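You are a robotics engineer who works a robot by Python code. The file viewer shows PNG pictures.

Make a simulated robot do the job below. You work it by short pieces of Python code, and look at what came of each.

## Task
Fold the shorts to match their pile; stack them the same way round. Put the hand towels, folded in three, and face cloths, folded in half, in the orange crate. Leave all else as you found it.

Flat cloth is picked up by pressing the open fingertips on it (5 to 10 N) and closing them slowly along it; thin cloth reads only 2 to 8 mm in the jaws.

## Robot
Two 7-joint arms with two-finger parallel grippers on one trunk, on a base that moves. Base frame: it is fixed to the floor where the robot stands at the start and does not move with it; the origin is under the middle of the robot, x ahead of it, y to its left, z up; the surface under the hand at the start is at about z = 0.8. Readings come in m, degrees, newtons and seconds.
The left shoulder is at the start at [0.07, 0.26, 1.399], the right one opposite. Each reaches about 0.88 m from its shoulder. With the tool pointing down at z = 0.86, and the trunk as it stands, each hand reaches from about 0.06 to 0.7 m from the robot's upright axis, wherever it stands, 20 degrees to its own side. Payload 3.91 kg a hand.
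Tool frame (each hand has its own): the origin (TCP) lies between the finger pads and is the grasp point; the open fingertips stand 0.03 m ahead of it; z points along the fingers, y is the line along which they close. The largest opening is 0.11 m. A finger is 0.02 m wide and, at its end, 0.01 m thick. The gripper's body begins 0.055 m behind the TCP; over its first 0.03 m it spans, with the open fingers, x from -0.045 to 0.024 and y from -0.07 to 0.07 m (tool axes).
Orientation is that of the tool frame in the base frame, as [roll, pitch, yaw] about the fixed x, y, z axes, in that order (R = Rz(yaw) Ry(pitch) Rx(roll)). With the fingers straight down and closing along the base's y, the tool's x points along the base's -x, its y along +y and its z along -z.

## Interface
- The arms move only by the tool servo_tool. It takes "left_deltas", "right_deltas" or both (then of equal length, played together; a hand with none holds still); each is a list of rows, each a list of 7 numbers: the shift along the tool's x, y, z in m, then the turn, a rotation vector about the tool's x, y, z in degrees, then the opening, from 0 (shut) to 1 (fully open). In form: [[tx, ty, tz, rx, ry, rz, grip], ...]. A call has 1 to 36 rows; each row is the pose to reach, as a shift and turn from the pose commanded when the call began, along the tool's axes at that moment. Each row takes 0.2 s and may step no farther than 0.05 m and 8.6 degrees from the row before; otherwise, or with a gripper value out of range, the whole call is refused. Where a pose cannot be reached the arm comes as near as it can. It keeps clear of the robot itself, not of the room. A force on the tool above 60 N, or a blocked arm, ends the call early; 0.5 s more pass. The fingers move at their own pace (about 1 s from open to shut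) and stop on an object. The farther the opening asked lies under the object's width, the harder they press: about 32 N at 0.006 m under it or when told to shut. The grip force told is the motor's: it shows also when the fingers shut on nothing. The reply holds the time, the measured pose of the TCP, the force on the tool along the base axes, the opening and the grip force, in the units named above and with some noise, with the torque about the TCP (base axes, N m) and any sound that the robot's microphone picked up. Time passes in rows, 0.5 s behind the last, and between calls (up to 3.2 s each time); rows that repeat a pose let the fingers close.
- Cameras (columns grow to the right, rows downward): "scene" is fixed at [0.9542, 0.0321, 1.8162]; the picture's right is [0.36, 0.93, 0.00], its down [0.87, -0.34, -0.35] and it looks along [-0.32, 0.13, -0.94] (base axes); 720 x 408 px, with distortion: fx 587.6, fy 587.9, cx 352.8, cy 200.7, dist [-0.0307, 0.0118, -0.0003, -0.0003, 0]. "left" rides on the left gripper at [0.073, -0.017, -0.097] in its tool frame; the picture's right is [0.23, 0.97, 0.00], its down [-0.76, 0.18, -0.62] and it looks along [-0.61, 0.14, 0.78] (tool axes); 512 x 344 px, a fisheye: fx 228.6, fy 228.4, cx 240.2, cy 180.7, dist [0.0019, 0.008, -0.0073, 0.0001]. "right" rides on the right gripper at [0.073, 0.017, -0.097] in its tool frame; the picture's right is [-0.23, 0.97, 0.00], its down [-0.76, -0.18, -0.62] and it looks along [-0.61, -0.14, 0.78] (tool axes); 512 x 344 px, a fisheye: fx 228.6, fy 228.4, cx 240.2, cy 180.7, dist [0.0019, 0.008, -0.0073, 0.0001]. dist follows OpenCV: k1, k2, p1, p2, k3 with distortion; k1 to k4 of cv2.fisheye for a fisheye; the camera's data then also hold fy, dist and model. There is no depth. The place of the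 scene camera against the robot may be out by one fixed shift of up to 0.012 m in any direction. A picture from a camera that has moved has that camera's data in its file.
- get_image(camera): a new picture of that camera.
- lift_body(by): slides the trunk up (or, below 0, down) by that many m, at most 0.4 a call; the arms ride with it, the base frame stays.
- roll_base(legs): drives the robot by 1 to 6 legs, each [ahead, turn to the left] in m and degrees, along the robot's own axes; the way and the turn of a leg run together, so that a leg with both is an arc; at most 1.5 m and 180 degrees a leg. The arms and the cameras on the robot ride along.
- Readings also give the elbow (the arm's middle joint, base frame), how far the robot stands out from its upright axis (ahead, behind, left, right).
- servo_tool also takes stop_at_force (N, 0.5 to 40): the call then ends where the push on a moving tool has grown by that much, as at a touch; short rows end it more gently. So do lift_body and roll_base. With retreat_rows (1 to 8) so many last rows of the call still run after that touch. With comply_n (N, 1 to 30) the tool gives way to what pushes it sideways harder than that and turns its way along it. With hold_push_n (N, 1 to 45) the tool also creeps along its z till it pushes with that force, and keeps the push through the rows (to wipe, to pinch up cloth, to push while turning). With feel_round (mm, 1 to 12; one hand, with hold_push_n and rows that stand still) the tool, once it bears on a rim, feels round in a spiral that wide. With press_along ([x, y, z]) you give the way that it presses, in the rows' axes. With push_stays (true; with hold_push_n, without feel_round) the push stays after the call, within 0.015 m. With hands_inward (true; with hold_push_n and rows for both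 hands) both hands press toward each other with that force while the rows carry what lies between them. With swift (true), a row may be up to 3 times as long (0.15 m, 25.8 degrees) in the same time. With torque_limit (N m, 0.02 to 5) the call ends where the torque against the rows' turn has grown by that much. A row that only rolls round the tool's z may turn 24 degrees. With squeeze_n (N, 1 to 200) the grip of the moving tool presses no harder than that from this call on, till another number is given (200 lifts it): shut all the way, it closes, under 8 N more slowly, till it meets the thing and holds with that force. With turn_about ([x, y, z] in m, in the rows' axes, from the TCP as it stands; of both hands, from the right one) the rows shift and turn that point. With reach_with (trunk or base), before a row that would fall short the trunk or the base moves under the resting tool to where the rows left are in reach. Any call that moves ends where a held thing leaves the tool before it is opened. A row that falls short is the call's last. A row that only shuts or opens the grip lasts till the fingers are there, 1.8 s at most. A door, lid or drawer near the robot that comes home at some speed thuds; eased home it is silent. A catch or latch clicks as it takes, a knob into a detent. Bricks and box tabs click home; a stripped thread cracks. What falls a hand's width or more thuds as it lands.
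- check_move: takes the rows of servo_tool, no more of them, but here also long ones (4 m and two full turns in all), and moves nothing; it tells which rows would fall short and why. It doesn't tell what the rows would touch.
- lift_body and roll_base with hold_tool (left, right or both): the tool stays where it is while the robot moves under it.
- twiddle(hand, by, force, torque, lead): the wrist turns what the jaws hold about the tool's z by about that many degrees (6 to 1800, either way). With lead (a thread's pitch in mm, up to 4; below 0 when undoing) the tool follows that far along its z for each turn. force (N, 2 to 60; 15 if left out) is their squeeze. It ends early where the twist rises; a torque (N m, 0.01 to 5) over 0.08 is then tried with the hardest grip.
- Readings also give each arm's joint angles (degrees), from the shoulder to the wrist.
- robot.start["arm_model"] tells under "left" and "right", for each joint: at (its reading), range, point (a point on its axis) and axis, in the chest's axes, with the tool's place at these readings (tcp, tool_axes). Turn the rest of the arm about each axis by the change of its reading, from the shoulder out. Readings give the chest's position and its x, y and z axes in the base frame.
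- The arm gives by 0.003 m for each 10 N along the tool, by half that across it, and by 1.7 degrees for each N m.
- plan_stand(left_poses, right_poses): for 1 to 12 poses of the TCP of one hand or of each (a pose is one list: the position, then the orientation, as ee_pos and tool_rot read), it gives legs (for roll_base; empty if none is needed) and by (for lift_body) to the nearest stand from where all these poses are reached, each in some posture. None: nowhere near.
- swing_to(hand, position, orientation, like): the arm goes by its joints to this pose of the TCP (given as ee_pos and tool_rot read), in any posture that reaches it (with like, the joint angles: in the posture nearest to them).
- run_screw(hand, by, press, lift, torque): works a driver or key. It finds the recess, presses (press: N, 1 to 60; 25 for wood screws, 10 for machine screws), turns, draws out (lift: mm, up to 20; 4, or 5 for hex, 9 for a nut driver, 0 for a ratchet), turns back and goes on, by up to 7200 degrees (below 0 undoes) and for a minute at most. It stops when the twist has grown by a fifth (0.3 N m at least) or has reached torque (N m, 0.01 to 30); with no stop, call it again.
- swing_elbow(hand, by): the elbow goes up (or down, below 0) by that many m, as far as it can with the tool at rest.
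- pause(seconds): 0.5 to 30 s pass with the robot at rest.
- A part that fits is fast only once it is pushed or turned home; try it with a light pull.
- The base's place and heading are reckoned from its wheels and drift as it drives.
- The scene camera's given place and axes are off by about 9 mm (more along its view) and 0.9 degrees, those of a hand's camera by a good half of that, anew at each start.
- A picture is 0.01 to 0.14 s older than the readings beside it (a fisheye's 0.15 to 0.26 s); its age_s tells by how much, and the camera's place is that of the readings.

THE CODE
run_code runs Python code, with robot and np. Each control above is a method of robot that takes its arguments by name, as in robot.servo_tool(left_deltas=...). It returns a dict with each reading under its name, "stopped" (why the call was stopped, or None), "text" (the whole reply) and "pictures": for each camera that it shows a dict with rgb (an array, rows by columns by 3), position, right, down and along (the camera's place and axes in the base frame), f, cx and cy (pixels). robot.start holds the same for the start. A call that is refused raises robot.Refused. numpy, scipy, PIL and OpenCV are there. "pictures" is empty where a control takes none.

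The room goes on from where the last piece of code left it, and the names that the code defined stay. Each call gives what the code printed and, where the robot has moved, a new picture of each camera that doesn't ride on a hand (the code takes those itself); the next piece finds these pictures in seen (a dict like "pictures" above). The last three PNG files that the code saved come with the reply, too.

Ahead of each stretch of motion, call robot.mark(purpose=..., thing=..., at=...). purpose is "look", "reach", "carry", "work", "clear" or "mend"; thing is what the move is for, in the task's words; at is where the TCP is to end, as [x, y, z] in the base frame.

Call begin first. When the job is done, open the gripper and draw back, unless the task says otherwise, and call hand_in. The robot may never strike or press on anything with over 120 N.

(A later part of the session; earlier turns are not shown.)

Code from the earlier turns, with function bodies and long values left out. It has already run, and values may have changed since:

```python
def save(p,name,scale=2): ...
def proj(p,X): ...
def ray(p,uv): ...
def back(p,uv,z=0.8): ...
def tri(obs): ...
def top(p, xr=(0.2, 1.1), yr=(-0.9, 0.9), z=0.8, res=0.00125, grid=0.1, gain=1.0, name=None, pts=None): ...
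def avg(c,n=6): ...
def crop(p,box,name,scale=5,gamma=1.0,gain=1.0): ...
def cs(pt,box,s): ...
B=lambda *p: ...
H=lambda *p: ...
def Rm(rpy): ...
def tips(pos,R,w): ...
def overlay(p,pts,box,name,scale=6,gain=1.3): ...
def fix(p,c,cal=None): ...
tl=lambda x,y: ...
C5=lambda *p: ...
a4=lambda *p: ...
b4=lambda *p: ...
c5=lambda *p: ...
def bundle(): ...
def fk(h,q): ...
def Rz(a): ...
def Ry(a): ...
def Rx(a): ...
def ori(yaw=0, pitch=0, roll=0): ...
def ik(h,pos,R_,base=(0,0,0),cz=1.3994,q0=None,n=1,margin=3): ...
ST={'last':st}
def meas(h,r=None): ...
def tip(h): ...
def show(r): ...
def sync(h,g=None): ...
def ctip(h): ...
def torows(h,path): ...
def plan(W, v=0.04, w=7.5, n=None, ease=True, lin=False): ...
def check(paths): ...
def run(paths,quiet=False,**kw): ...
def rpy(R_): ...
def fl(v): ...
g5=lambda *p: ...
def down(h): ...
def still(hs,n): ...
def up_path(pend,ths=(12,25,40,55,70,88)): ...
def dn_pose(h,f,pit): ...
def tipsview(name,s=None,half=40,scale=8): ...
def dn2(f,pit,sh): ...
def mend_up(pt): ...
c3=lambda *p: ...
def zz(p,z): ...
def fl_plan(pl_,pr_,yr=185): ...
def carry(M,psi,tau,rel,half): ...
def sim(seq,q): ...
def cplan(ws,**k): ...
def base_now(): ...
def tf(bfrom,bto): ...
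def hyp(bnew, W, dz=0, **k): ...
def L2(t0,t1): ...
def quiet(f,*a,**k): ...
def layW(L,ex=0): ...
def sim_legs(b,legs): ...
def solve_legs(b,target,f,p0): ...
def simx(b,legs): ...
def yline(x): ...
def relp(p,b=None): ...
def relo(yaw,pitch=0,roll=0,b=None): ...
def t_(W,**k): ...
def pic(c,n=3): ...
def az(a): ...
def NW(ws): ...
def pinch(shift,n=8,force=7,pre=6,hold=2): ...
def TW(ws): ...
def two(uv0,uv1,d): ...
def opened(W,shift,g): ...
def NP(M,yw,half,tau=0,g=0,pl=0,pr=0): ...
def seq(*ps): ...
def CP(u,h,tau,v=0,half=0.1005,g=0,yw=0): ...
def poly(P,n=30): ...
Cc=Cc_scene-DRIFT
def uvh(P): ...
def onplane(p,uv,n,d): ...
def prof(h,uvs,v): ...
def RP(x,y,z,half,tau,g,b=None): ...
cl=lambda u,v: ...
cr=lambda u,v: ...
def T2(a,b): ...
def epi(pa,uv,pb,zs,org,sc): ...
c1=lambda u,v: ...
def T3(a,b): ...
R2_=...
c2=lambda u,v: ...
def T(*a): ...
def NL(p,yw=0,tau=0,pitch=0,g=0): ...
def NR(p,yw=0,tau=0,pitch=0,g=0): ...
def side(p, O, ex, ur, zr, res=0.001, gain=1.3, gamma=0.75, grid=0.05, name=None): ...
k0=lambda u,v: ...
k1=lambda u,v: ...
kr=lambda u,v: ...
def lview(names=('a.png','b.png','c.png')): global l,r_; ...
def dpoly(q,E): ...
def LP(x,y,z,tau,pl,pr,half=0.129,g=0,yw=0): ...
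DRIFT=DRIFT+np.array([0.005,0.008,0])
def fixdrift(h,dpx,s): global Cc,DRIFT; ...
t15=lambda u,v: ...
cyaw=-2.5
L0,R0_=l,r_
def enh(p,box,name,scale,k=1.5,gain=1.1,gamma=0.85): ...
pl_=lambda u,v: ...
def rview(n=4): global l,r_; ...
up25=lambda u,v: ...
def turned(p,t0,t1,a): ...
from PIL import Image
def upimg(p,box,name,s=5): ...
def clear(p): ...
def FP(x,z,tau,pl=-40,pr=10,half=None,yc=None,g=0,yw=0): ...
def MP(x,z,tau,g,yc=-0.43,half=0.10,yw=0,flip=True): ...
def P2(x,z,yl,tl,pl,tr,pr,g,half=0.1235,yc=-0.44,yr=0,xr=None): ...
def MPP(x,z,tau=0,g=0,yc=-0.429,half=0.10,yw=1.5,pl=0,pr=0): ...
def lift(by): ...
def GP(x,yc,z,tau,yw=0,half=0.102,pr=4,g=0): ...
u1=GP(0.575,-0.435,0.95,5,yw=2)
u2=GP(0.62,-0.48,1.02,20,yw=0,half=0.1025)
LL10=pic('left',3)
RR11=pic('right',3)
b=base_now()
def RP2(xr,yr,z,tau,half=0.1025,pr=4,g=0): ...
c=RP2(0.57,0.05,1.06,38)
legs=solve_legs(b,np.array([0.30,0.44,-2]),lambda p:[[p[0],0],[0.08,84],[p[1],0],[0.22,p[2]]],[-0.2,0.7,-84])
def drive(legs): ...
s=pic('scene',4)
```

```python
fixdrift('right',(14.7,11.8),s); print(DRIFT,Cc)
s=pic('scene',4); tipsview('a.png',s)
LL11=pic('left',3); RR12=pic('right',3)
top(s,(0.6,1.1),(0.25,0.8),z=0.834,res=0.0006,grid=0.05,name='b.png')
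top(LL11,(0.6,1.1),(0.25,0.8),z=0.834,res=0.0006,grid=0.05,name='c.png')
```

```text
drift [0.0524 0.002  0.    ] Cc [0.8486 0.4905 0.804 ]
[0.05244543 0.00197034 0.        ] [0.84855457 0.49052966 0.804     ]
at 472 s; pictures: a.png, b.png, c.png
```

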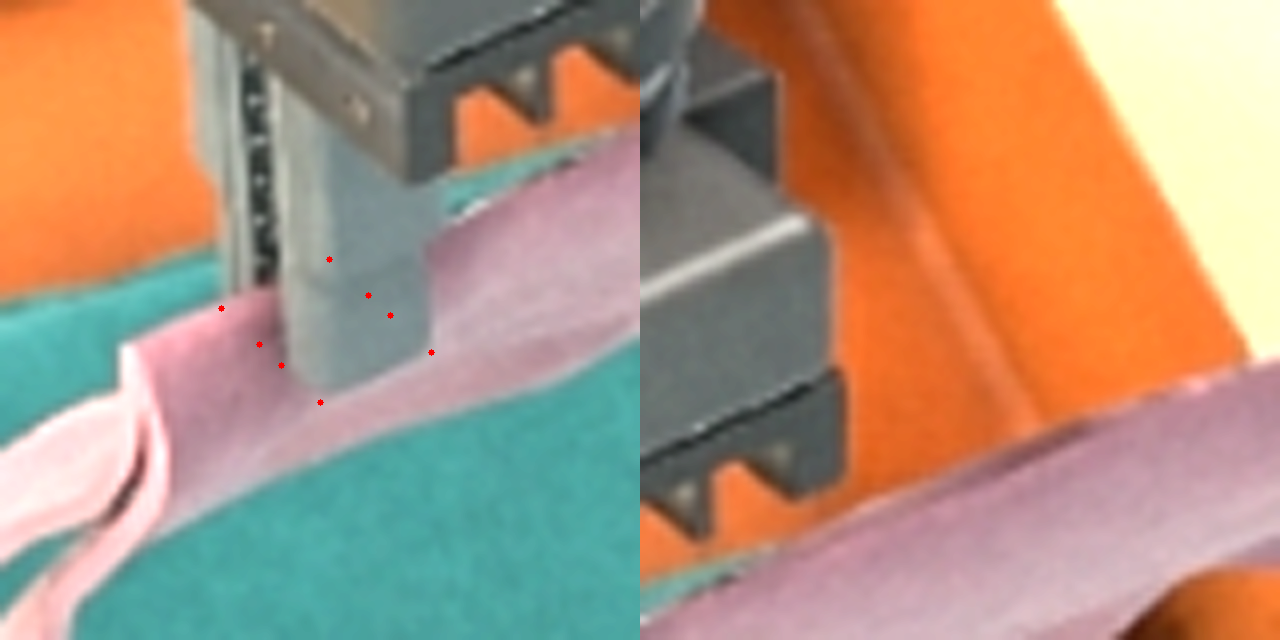

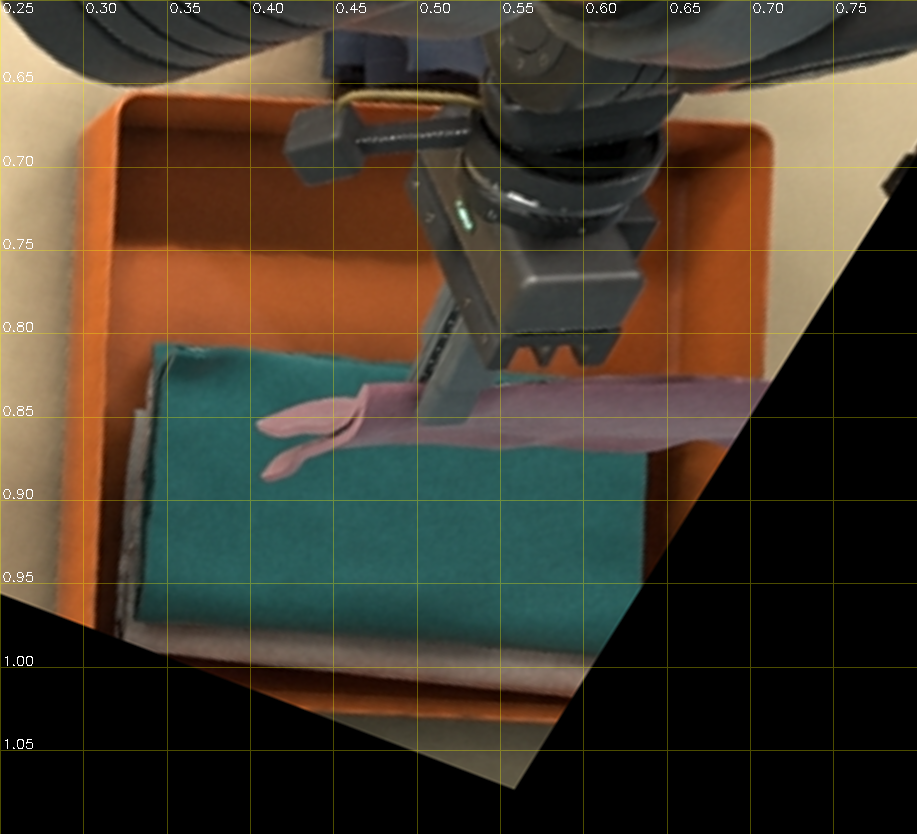

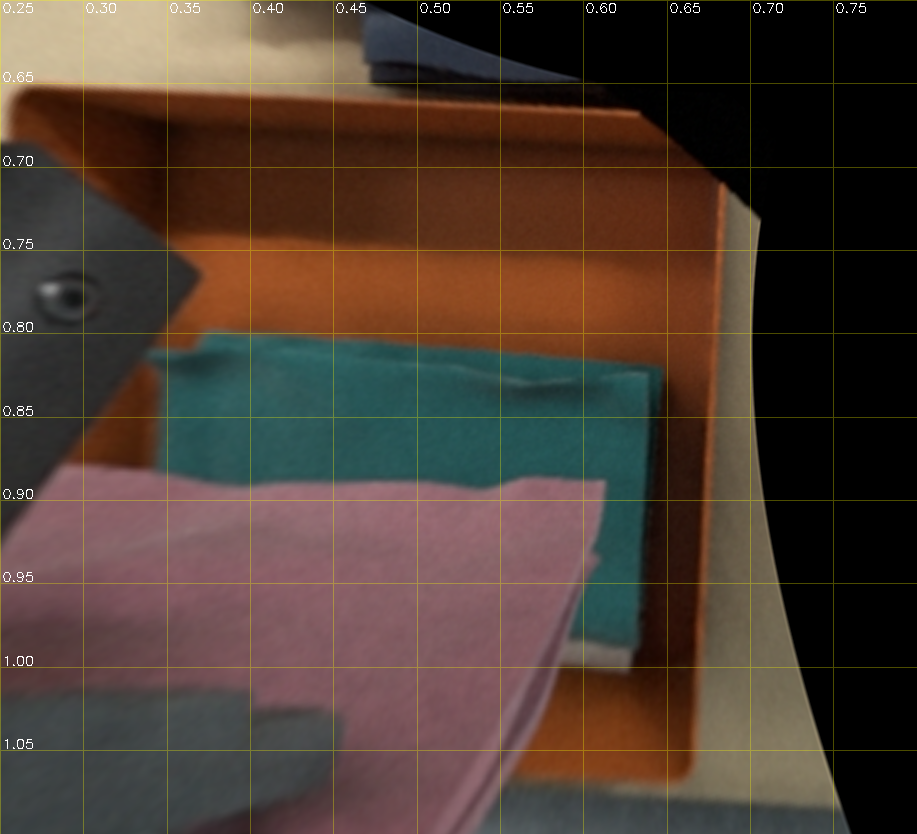

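```python
Image.fromarray(RR12['rgb']).resize((1024,688),Image.LANCZOS).save('a.png')
Image.fromarray(LL11['rgb']).resize((1024,688),Image.LANCZOS).save('b.png')
crop(s,(510,240,720,408),'c.png',5)
```

```text
at 472 s; pictures: a.png, b.png, c.png
```

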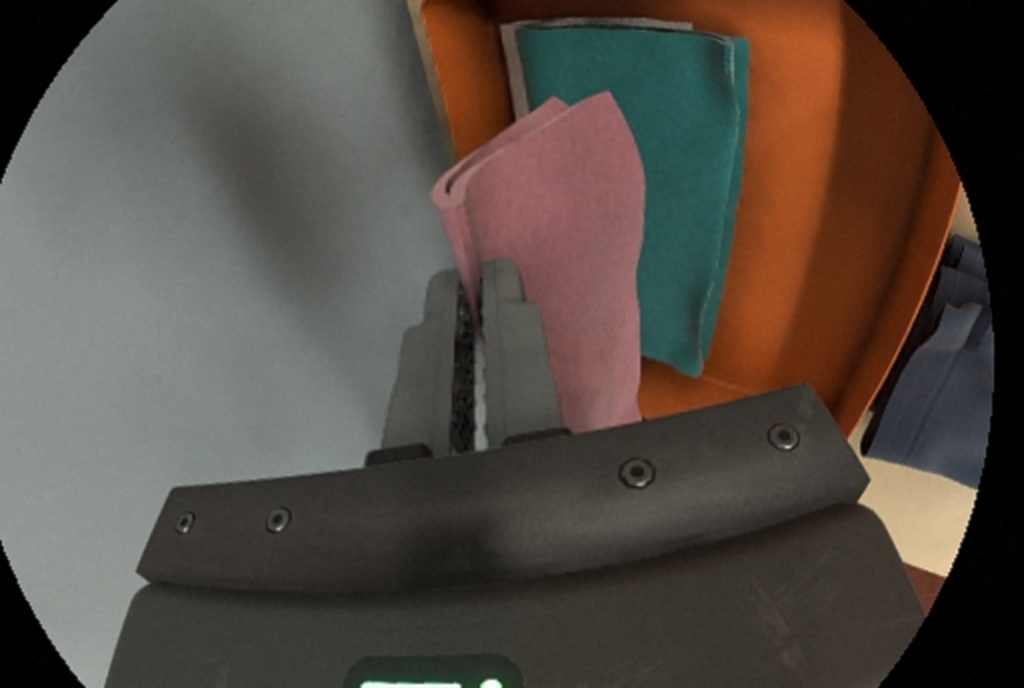

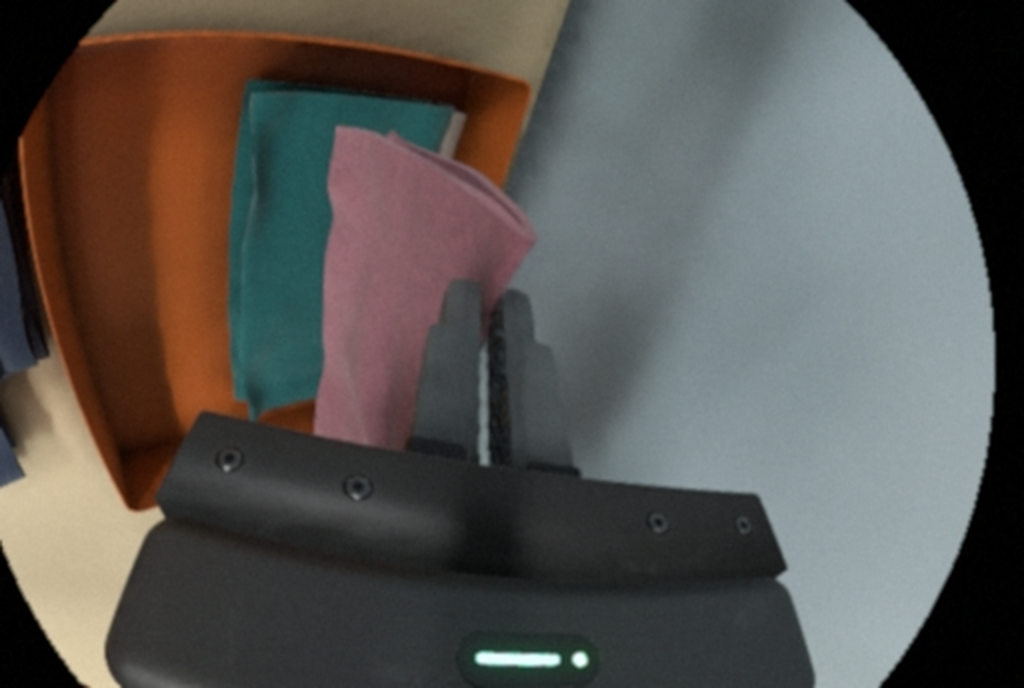

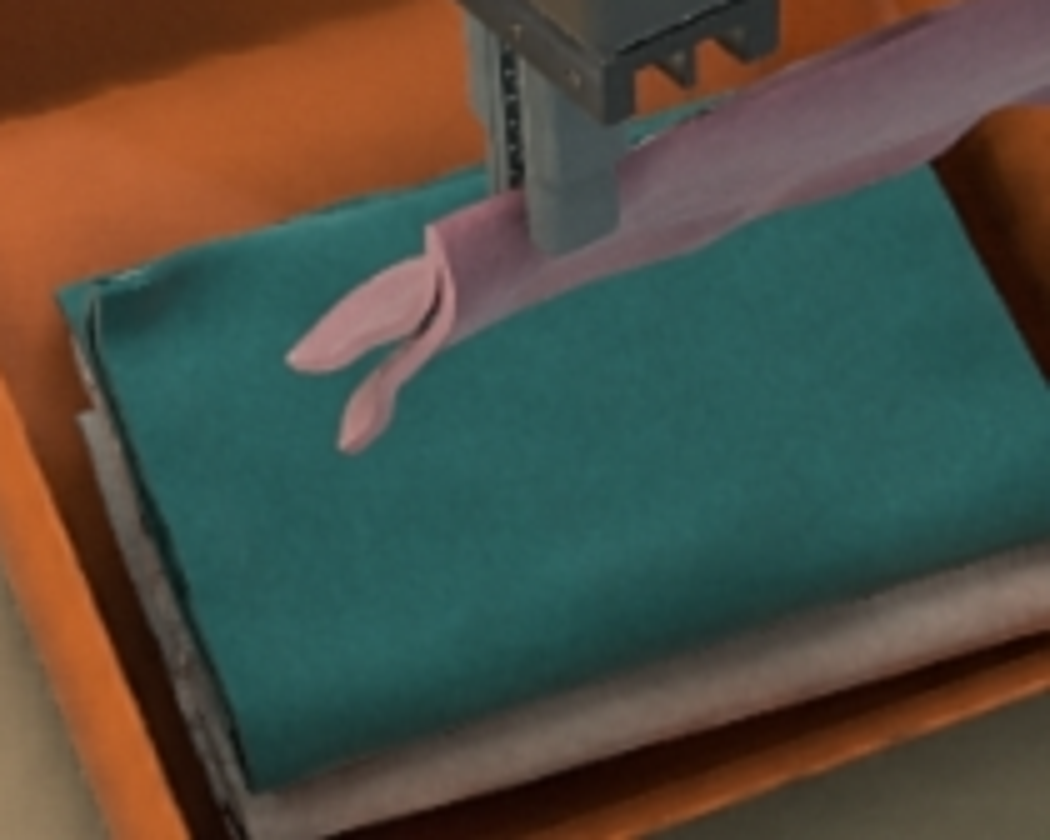

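```python
def sc(u,v): return (510+(u+.5)/5-.5,240+(v+.5)/5-.5)
def h2(u,v): return ((u+.5)/2-.5,(v+.5)/2-.5)
print('near flap',T((s,sc(287,362)),(RR12,h2(609,92))))
print('far flap',T((s,sc(342,452)),(RR12,h2(555,97))))
print('teal far right',T((s,sc(250,792)),(RR12,h2(516,28))))
print('teal near right (low)',T((s,sc(56,293)),(RR12,h2(749,40))))
print('teal near right (top)',T((s,sc(98,285)),(RR12,h2(730,40)),(LL11,h2(254,418))))
print('teal near left',T((LL11,h2(249,84)),(RR12,h2(698,377))))
def KP(x,z,tau,g=0,yc=0.487,yw=-3.0,half=0.1025,pr=4):
    yc=yc+np.tan(np.radians(yw))*(x-0.9)
    return MPP(x,z,tau=tau,g=g,yc=yc,half=half,yw=yw,pr=pr)
layk=[KP(0.93,1.02,42),KP(0.972,0.972,44),KP(0.958,0.947,44),KP(0.925,0.927,43),KP(0.885,0.888,42),KP(0.858,0.858,41),KP(0.849,0.847,41)]
print(t_(seq(*layk),v=0.02))
```

```text
near flap (array([0.8582, 0.3666, 0.9338]), [[0.6, -0.1], [0.2, -0.8]])
far flap (array([0.8874, 0.3684, 0.9361]), [[0.4, -0.1], [0.1, -0.6]])
teal far right (array([0.9723, 0.3333, 0.8274]), [[0.7, 0.0], [0.2, -0.6]])
teal near right (low) (array([0.805 , 0.3519, 0.8063]), [[0.6, 0.3], [0.6, -0.5]])
teal near right (top) (array([0.8117, 0.3516, 0.8451]), [[-0.2, 1.3], [1.0, 1.4], [-0.2, 0.5]])
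teal near left (array([0.8258, 0.6446, 0.8373]), [[3.4, -0.0], [2.3, 0.3]])
every row is in reach
at 472 s; pictures: scene
```

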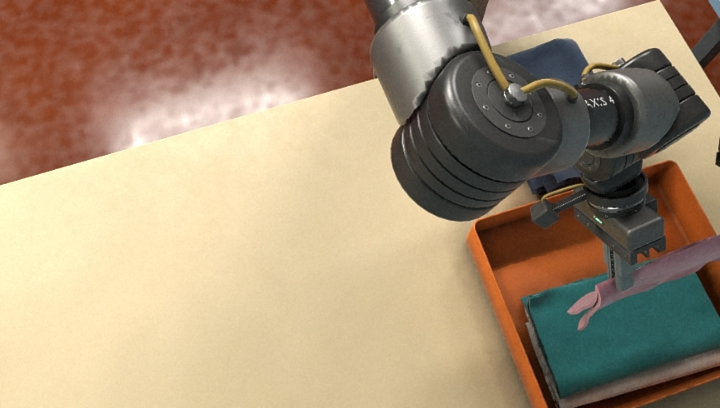

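```python
layk=[KP(0.93,1.025,42),KP(0.972,0.975,44),KP(0.960,0.953,44),KP(0.925,0.932,43),KP(0.885,0.890,43),KP(0.857,0.859,43),KP(0.847,0.848,43)]
print(t_(seq(*layk),v=0.02))
r=run(plan(seq(*layk),v=0.02))
s=pic('scene',4); LL12=pic('left',3); RR13=pic('right',3)
Image.fromarray(RR13['rgb']).resize((1024,688),Image.LANCZOS).save('a.png')
Image.fromarray(LL12['rgb']).resize((1024,688),Image.LANCZOS).save('b.png')
crop(s,(510,240,720,408),'c.png',5,gamma=0.8)
```

```text
every row is in reach
t=476.1 stopped: None base [0.2856, 0.4549, -0.5] chest z 1.3964
  left tip [0.8525 0.592  0.8485] rot [136.6, 0.1, 87.1] F [0.3, -0.3, 0.9] w 0.0056 gf 4.9 q [66.8, 18.9, -127.8, 90.4, -13.1, -59.6, 45.7] el [0.689, 0.811, 1.235]
  right tip [0.8416 0.3877 0.8483] rot [-136.7, 3.1, -90.2] F [0.3, -1.0, 0.5] w 0.0055 gf 4.8 q [67.8, 5.6, -128.6, 85.0, -29.0, -60.0, 68.2] el [0.6979, 0.178, 1.236]
  > left joints allow a turn about the tool's z of: [240.0, -270.0]
  > right joints allow a turn about the tool's z of: [260.0, -260.0]
at 476 s; pictures: scene, a.png, b.png, c.png
```

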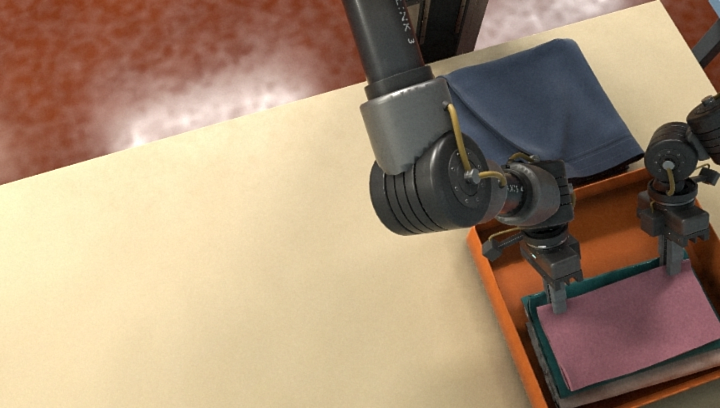

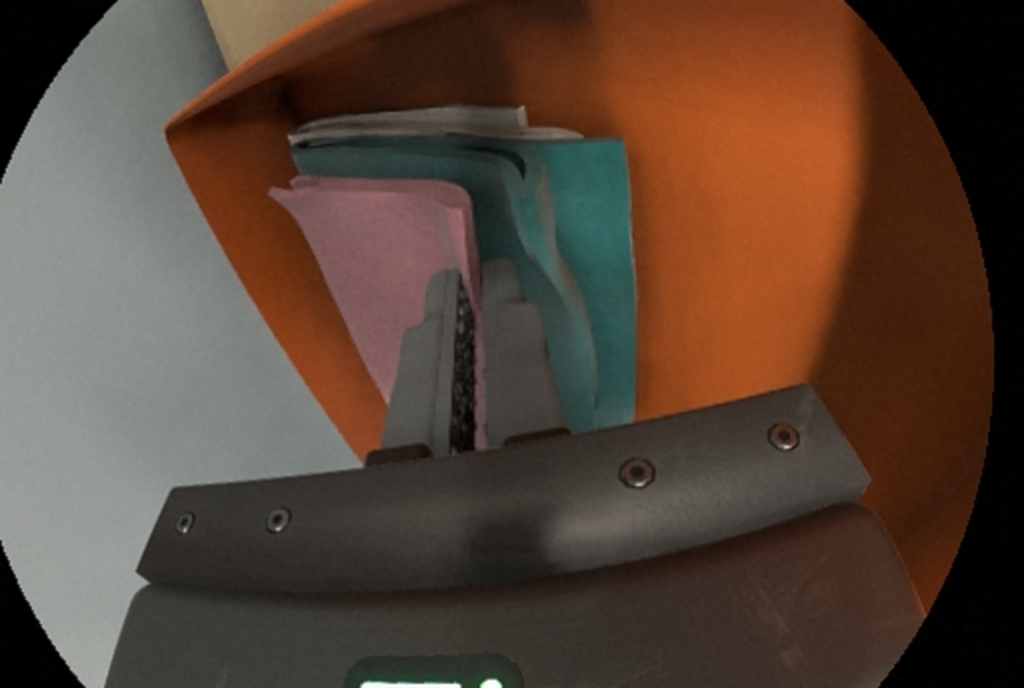

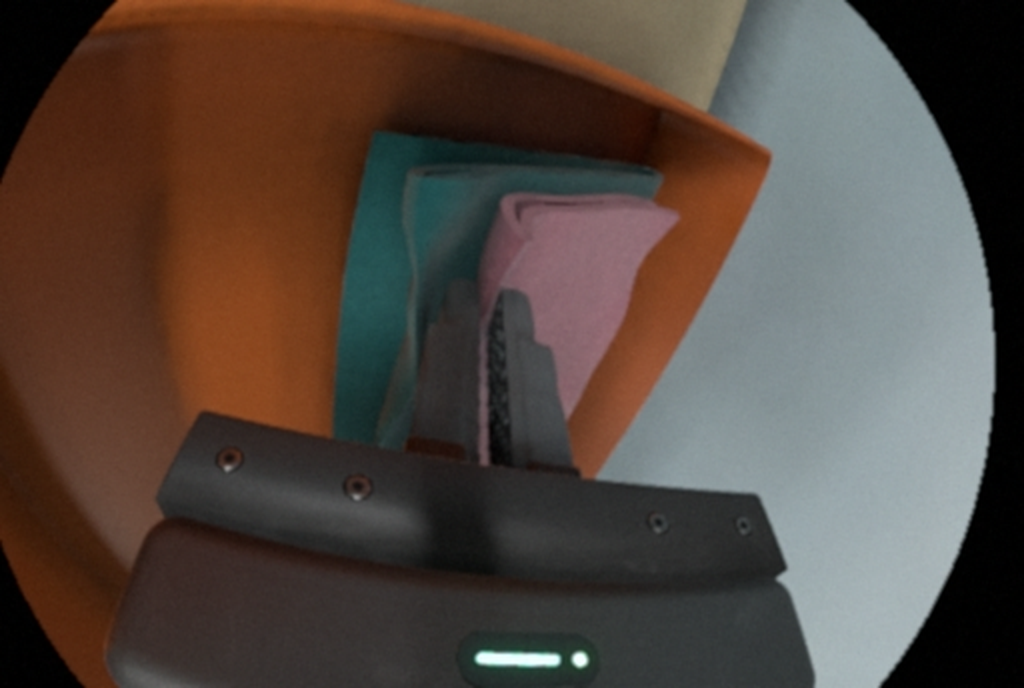

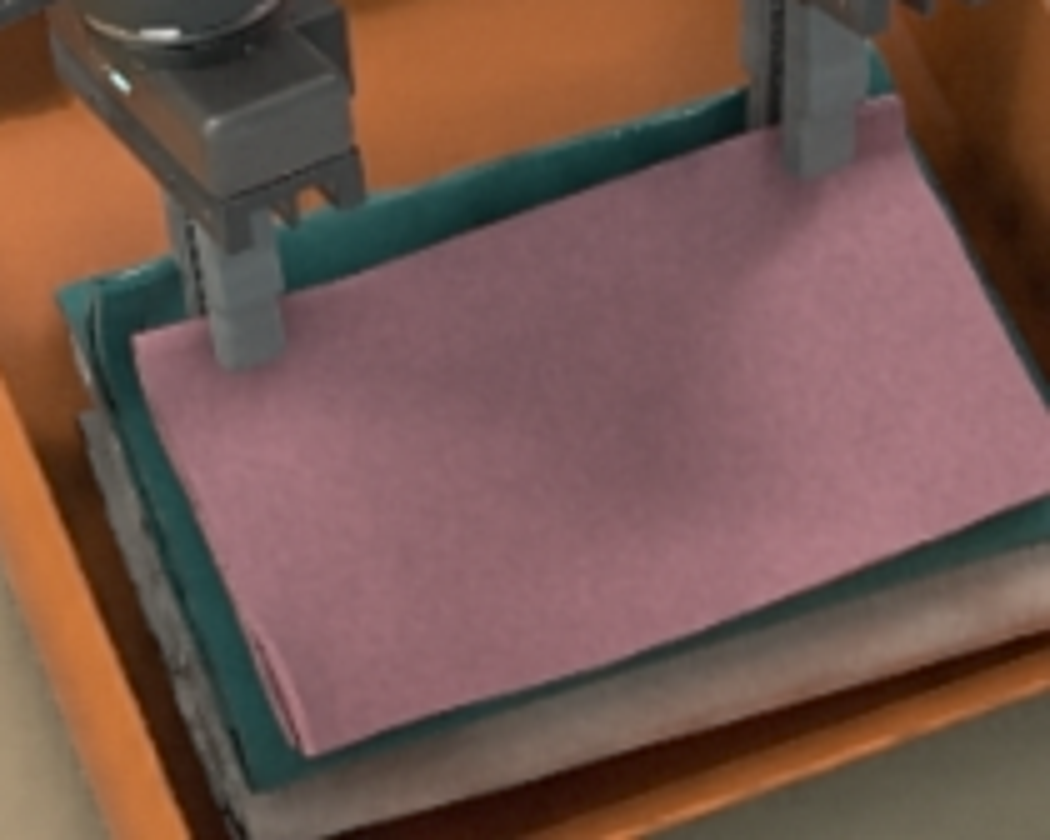

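```python
enh(RR13,(120,50,280,140),'a.png',7)
enh(LL12,(225,70,365,150),'b.png',8)
```

```text
at 476 s; pictures: a.png, b.png
```

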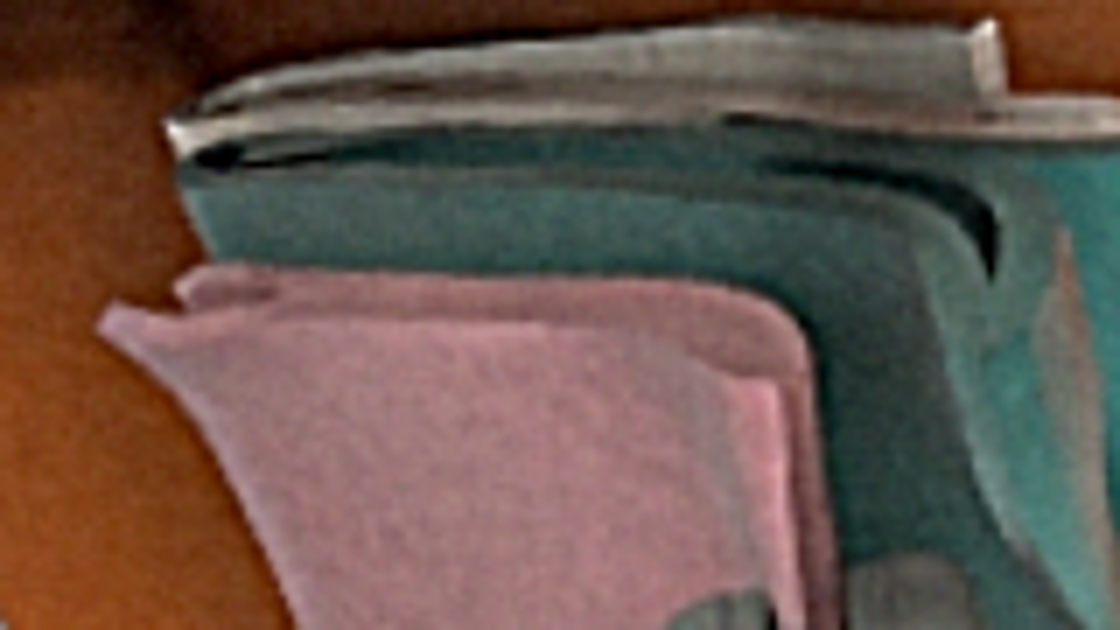

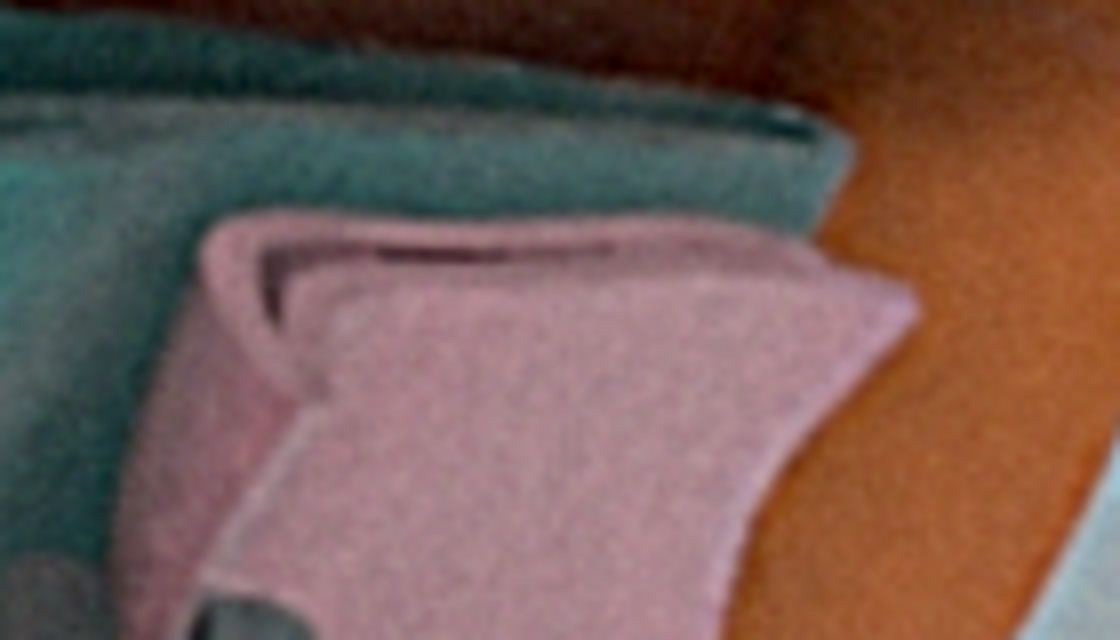

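```python
robot.mark(purpose='clear',thing='face cloth (pink)',at=[0.75,0.38,1.02])
relk=[KP(0.843,0.848,44,g=0.09),KP(0.838,0.851,44,g=0.14),KP(0.832,0.856,44,g=0.17),KP(0.824,0.863,44,g=0.18)]
P={h:[q[h] for q in relk] for h in ('left','right')}
out=[KP(0.80,0.89,42,g=0.2),KP(0.765,0.95,32,g=0.3,half=0.115),KP(0.75,1.0,20,g=0.4,half=0.14)]
print(t_(seq(*relk,*out)))
r=run(P,quiet=True)
r=run(plan(seq(*out),v=0.03))
s=pic('scene',4); LL13=pic('left',3); RR14=pic('right',3)
Image.fromarray(RR14['rgb']).resize((1024,688),Image.LANCZOS).save('a.png')
Image.fromarray(LL13['rgb']).resize((1024,688),Image.LANCZOS).save('b.png')
crop(s,(510,240,720,408),'c.png',5,gamma=0.8)
```

```text
every row is in reach
t=479.6 stopped: None base [0.2856, 0.4549, -0.5] chest z 1.3954
  left tip [0.7566 0.635  1.0005] rot [159.7, -0.1, 86.8] F [0.3, -0.3, 0.8] w 0.0424 gf 0.0 q [80.6, 28.5, -103.4, 122.7, -79.8, -36.9, 91.2] el [0.701, 0.865, 1.332]
  right tip [0.7423 0.355  1.0001] rot [-159.7, 4.0, -91.5] F [-0.1, -1.2, 0.3] w 0.0422 gf 0.0 q [86.7, 12.6, -112.7, 119.8, -73.6, -34.8, 108.3] el [0.728, 0.136, 1.362]
  > left joints allow a turn about the tool's z of: [260.0, -80.0]
  > right joints allow a turn about the tool's z of: [60.0, -280.0]
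at 480 s; pictures: scene, a.png, b.png, c.png
```

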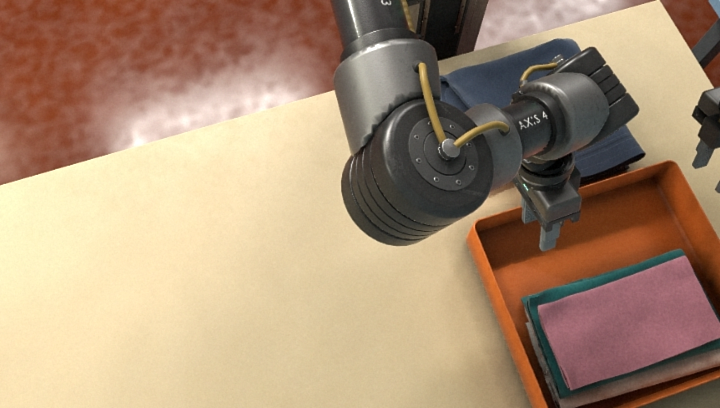

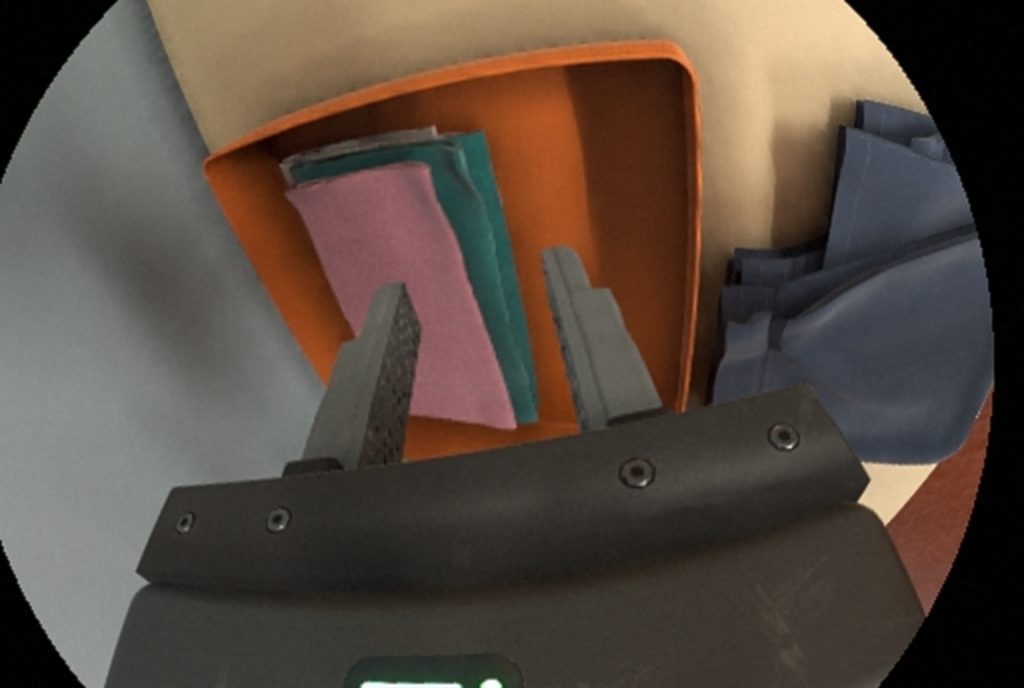

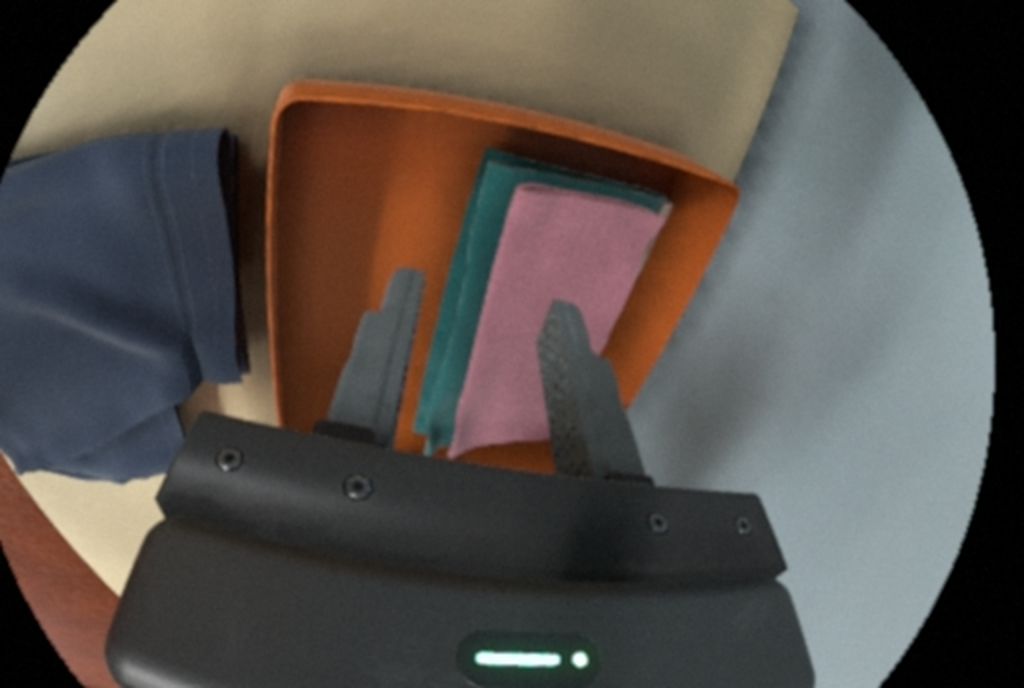

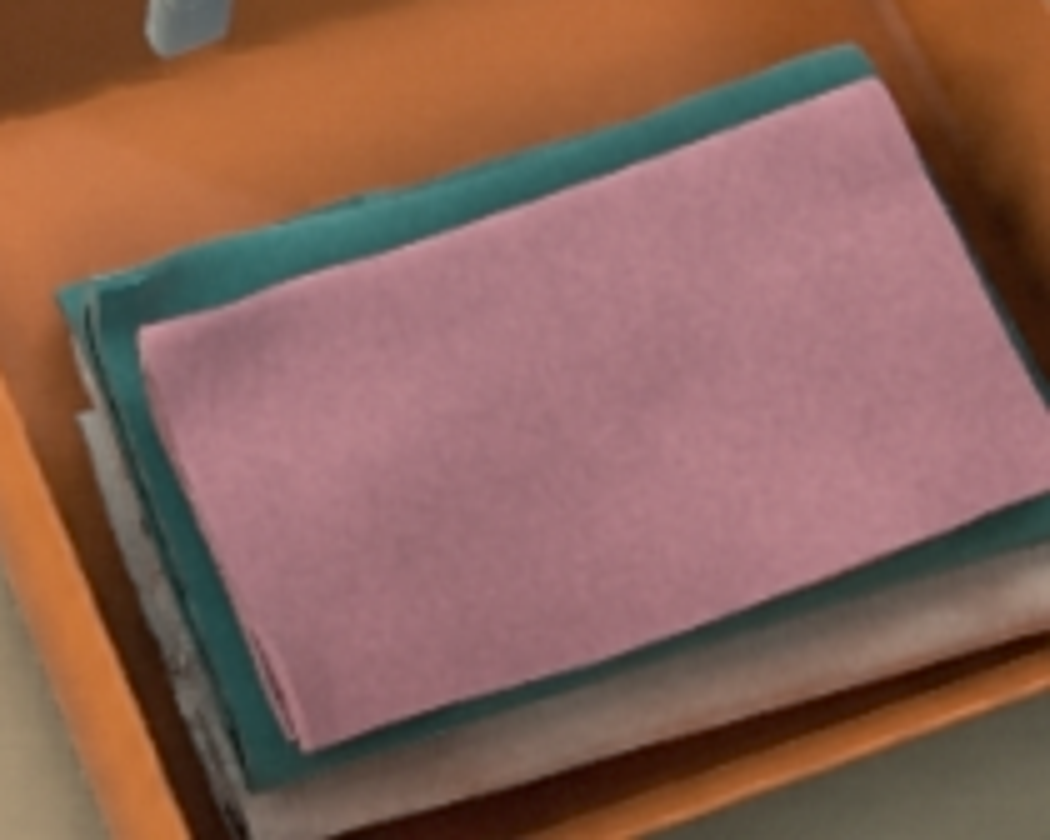

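```python
cands={k:v for k,v in globals().items() if isinstance(v,dict) and 'rgb' in v and 'position' in v}
G0=np.array([[0.67,-0.73,0.81]])
for k,p in cands.items():
    try:
        uv=proj(p,G0)[0]; d=np.linalg.norm(np.array(p['position'])-G0[0]); h,w=p['rgb'].shape[:2]
        if 10<uv[0]<w-10 and 10<uv[1]<h-10 and d<0.7 and (G0[0]-p['position'])@p['along']>0: print(k,np.round(uv),round(d,2),np.round(p['position'],2))
    except Exception as e: pass
```

```text
R [ 52. 183.] 0.62 [ 0.51 -0.22  1.14]
R1 [ 52. 184.] 0.62 [ 0.52 -0.22  1.14]
PR_a [45. 69.] 0.41 [ 0.55 -0.46  1.1 ]
l [235. 105.] 0.64 [ 0.72 -0.44  1.37]
L0 [267. 164.] 0.38 [ 0.57 -0.53  1.12]
R0_ [225. 184.] 0.4 [ 0.56 -0.97  1.11]
R2_ [460. 262.] 0.23 [ 0.78 -0.63  0.98]
LL0 [154.  45.] 0.68 [ 0.8  -0.14  1.1 ]
RR1t [82. 12.] 0.33 [ 0.39 -0.66  0.97]
LL4 [235. 105.] 0.64 [ 0.72 -0.44  1.37]
LL5 [364.  33.] 0.64 [ 0.73 -0.28  1.27]
LL7 [488.  62.] 0.51 [ 0.54 -0.3   1.05]
LL8 [241. 289.] 0.55 [ 0.54 -0.25  1.04]
LL9 [239. 331.] 0.51 [ 0.54 -0.25  0.93]
LL10 [197. 228.] 0.55 [ 0.55 -0.3   1.14]
at 480 s; pictures: none, as the robot has not moved
```

```python
top(L0,(0.52,0.86),(-0.88,-0.58),z=0.805,res=0.0004,grid=0.05,gain=1.5,name='a.png')
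top(R0_,(0.52,0.86),(-0.88,-0.58),z=0.805,res=0.0004,grid=0.05,gain=1.5,name='b.png')
top(R2_,(0.52,0.86),(-0.88,-0.58),z=0.805,res=0.0004,grid=0.05,gain=1.5,name='c.png')
```

```text
at 480 s; pictures: a.png, b.png, c.png
```

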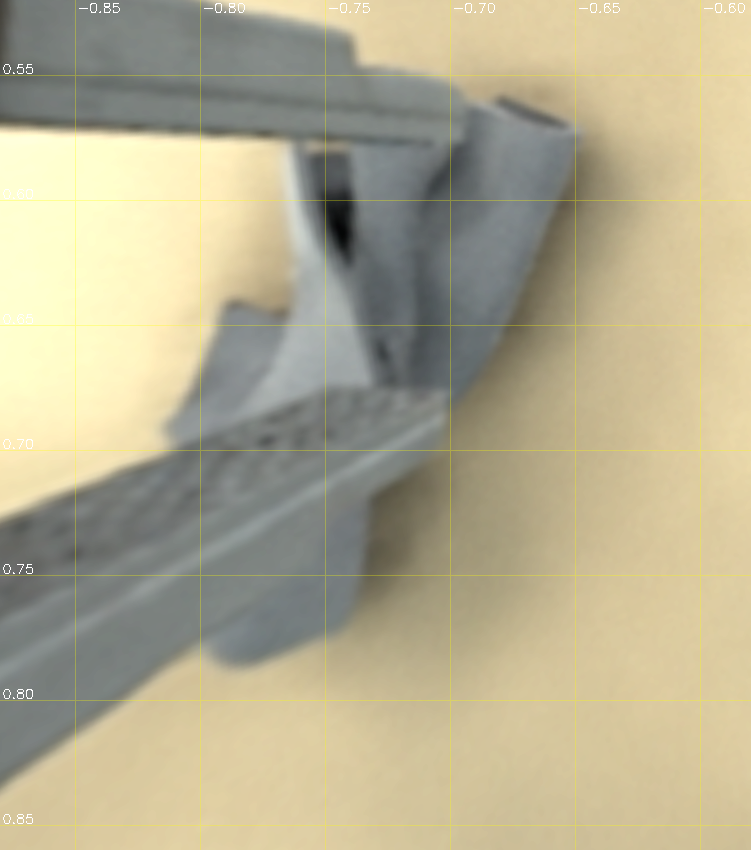

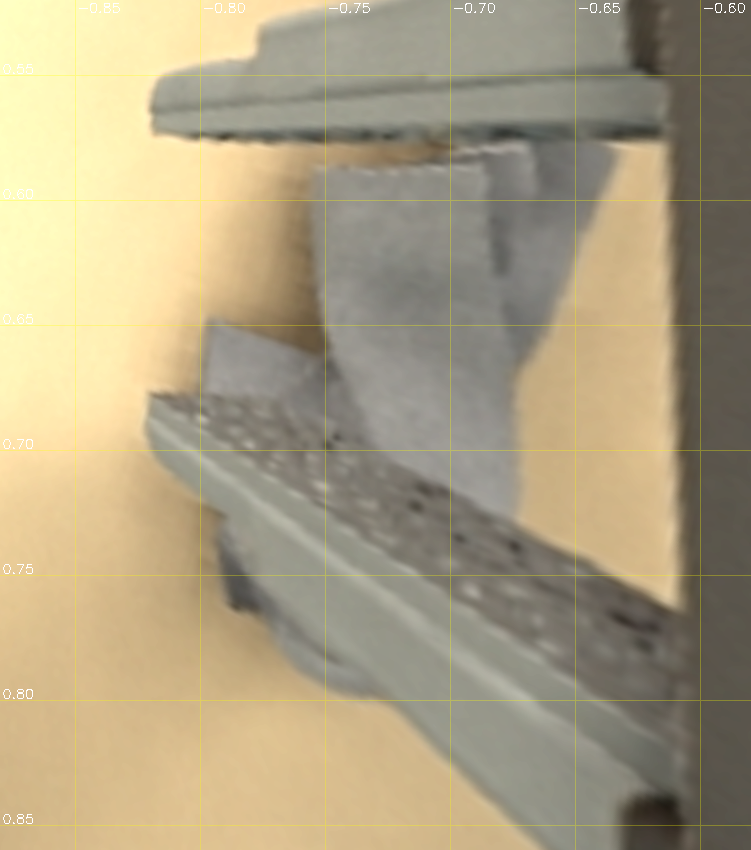

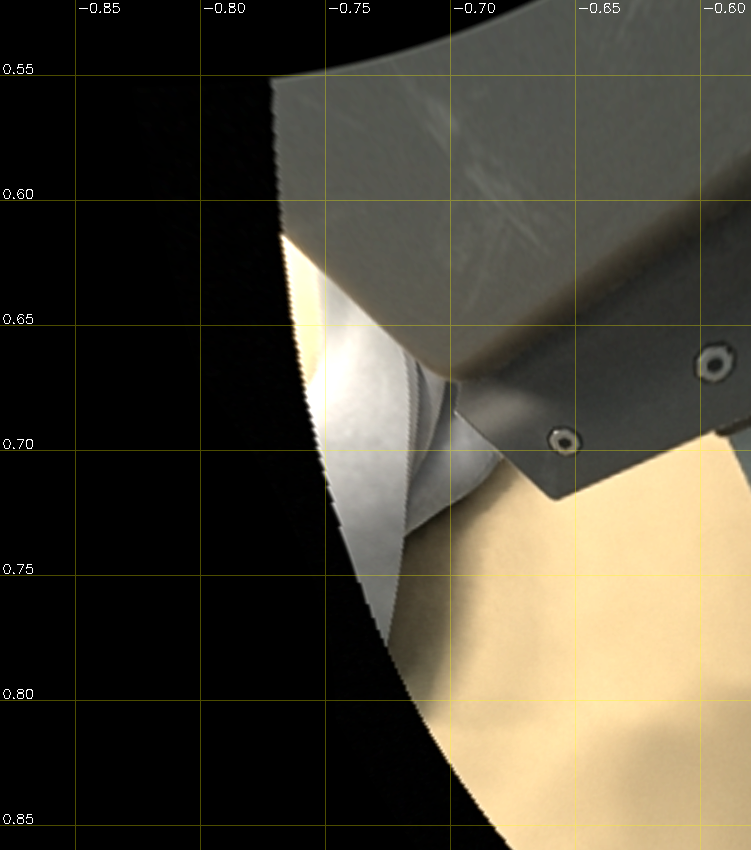

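```python
b=base_now()
legs=solve_legs(b,np.array([0.12,-0.47,-2]),lambda p:[[p[0],0],[0.08,-84],[p[1],0],[0.15,p[2]]],[-0.35,0.7,84])
```

```text
[[-0.3951, 0.0], [0.08, -84.0], [0.7885, 0.0], [0.15, 82.5]] [(np.float64(-0.109), np.float64(0.458), np.float64(-0.5)), (np.float64(-0.056), np.float64(0.409), np.float64(-84.5)), (np.float64(0.02), np.float64(-0.376), np.float64(-84.5)), (np.float64(0.12), np.float64(-0.47), np.float64(-2.0))]
at 480 s; pictures: none, as the robot has not moved
```

```python
legs=solve_legs(b,np.array([0.12,-0.47,-2]),lambda p:[[p[0],0],[0.08,-89],[p[1],0],[0.14,p[2]]],[-0.3,0.7,88])
robot.mark(purpose='reach',thing='face cloth (grey)',at=[0.57,-0.74,0.87])
r=drive(legs)
s=pic('scene',4); LL14=pic('left',3); RR15=pic('right',3)
Image.fromarray(RR15['rgb']).resize((1024,688),Image.LANCZOS).save('a.png')
Image.fromarray(LL14['rgb']).resize((1024,688),Image.LANCZOS).save('b.png')
tipsview('c.png',s)
```

```text
[[-0.312, 0.0], [0.08, -89.0], [0.7858, 0.0], [0.14, 87.5]] [(np.float64(-0.026), np.float64(0.458), np.float64(-0.5)), (np.float64(0.025), np.float64(0.407), np.float64(-89.5)), (np.float64(0.032), np.float64(-0.379), np.float64(-89.5)), (np.float64(0.12), np.float64(-0.47), np.float64(-2.0))]
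t=493.0 stopped: None base [0.125, -0.4764, -1.7] chest z 1.3955
  left tip [ 0.5979 -0.3051  1.    ] rot [159.8, 0.0, 85.6] F [0.4, -0.5, 0.5] w 0.0424 gf 0.0 q [80.5, 28.5, -103.2, 122.5, -79.8, -36.8, 91.0] el [0.547, -0.074, 1.331]
  right tip [ 0.5765 -0.5834  1.    ] rot [-159.9, 3.8, -92.8] F [-0.1, -0.8, 0.7] w 0.0422 gf 0.0 q [86.7, 12.4, -112.5, 119.7, -73.7, -34.5, 108.3] el [0.558, -0.802, 1.362]
at 493 s; pictures: scene, a.png, b.png, c.png
```

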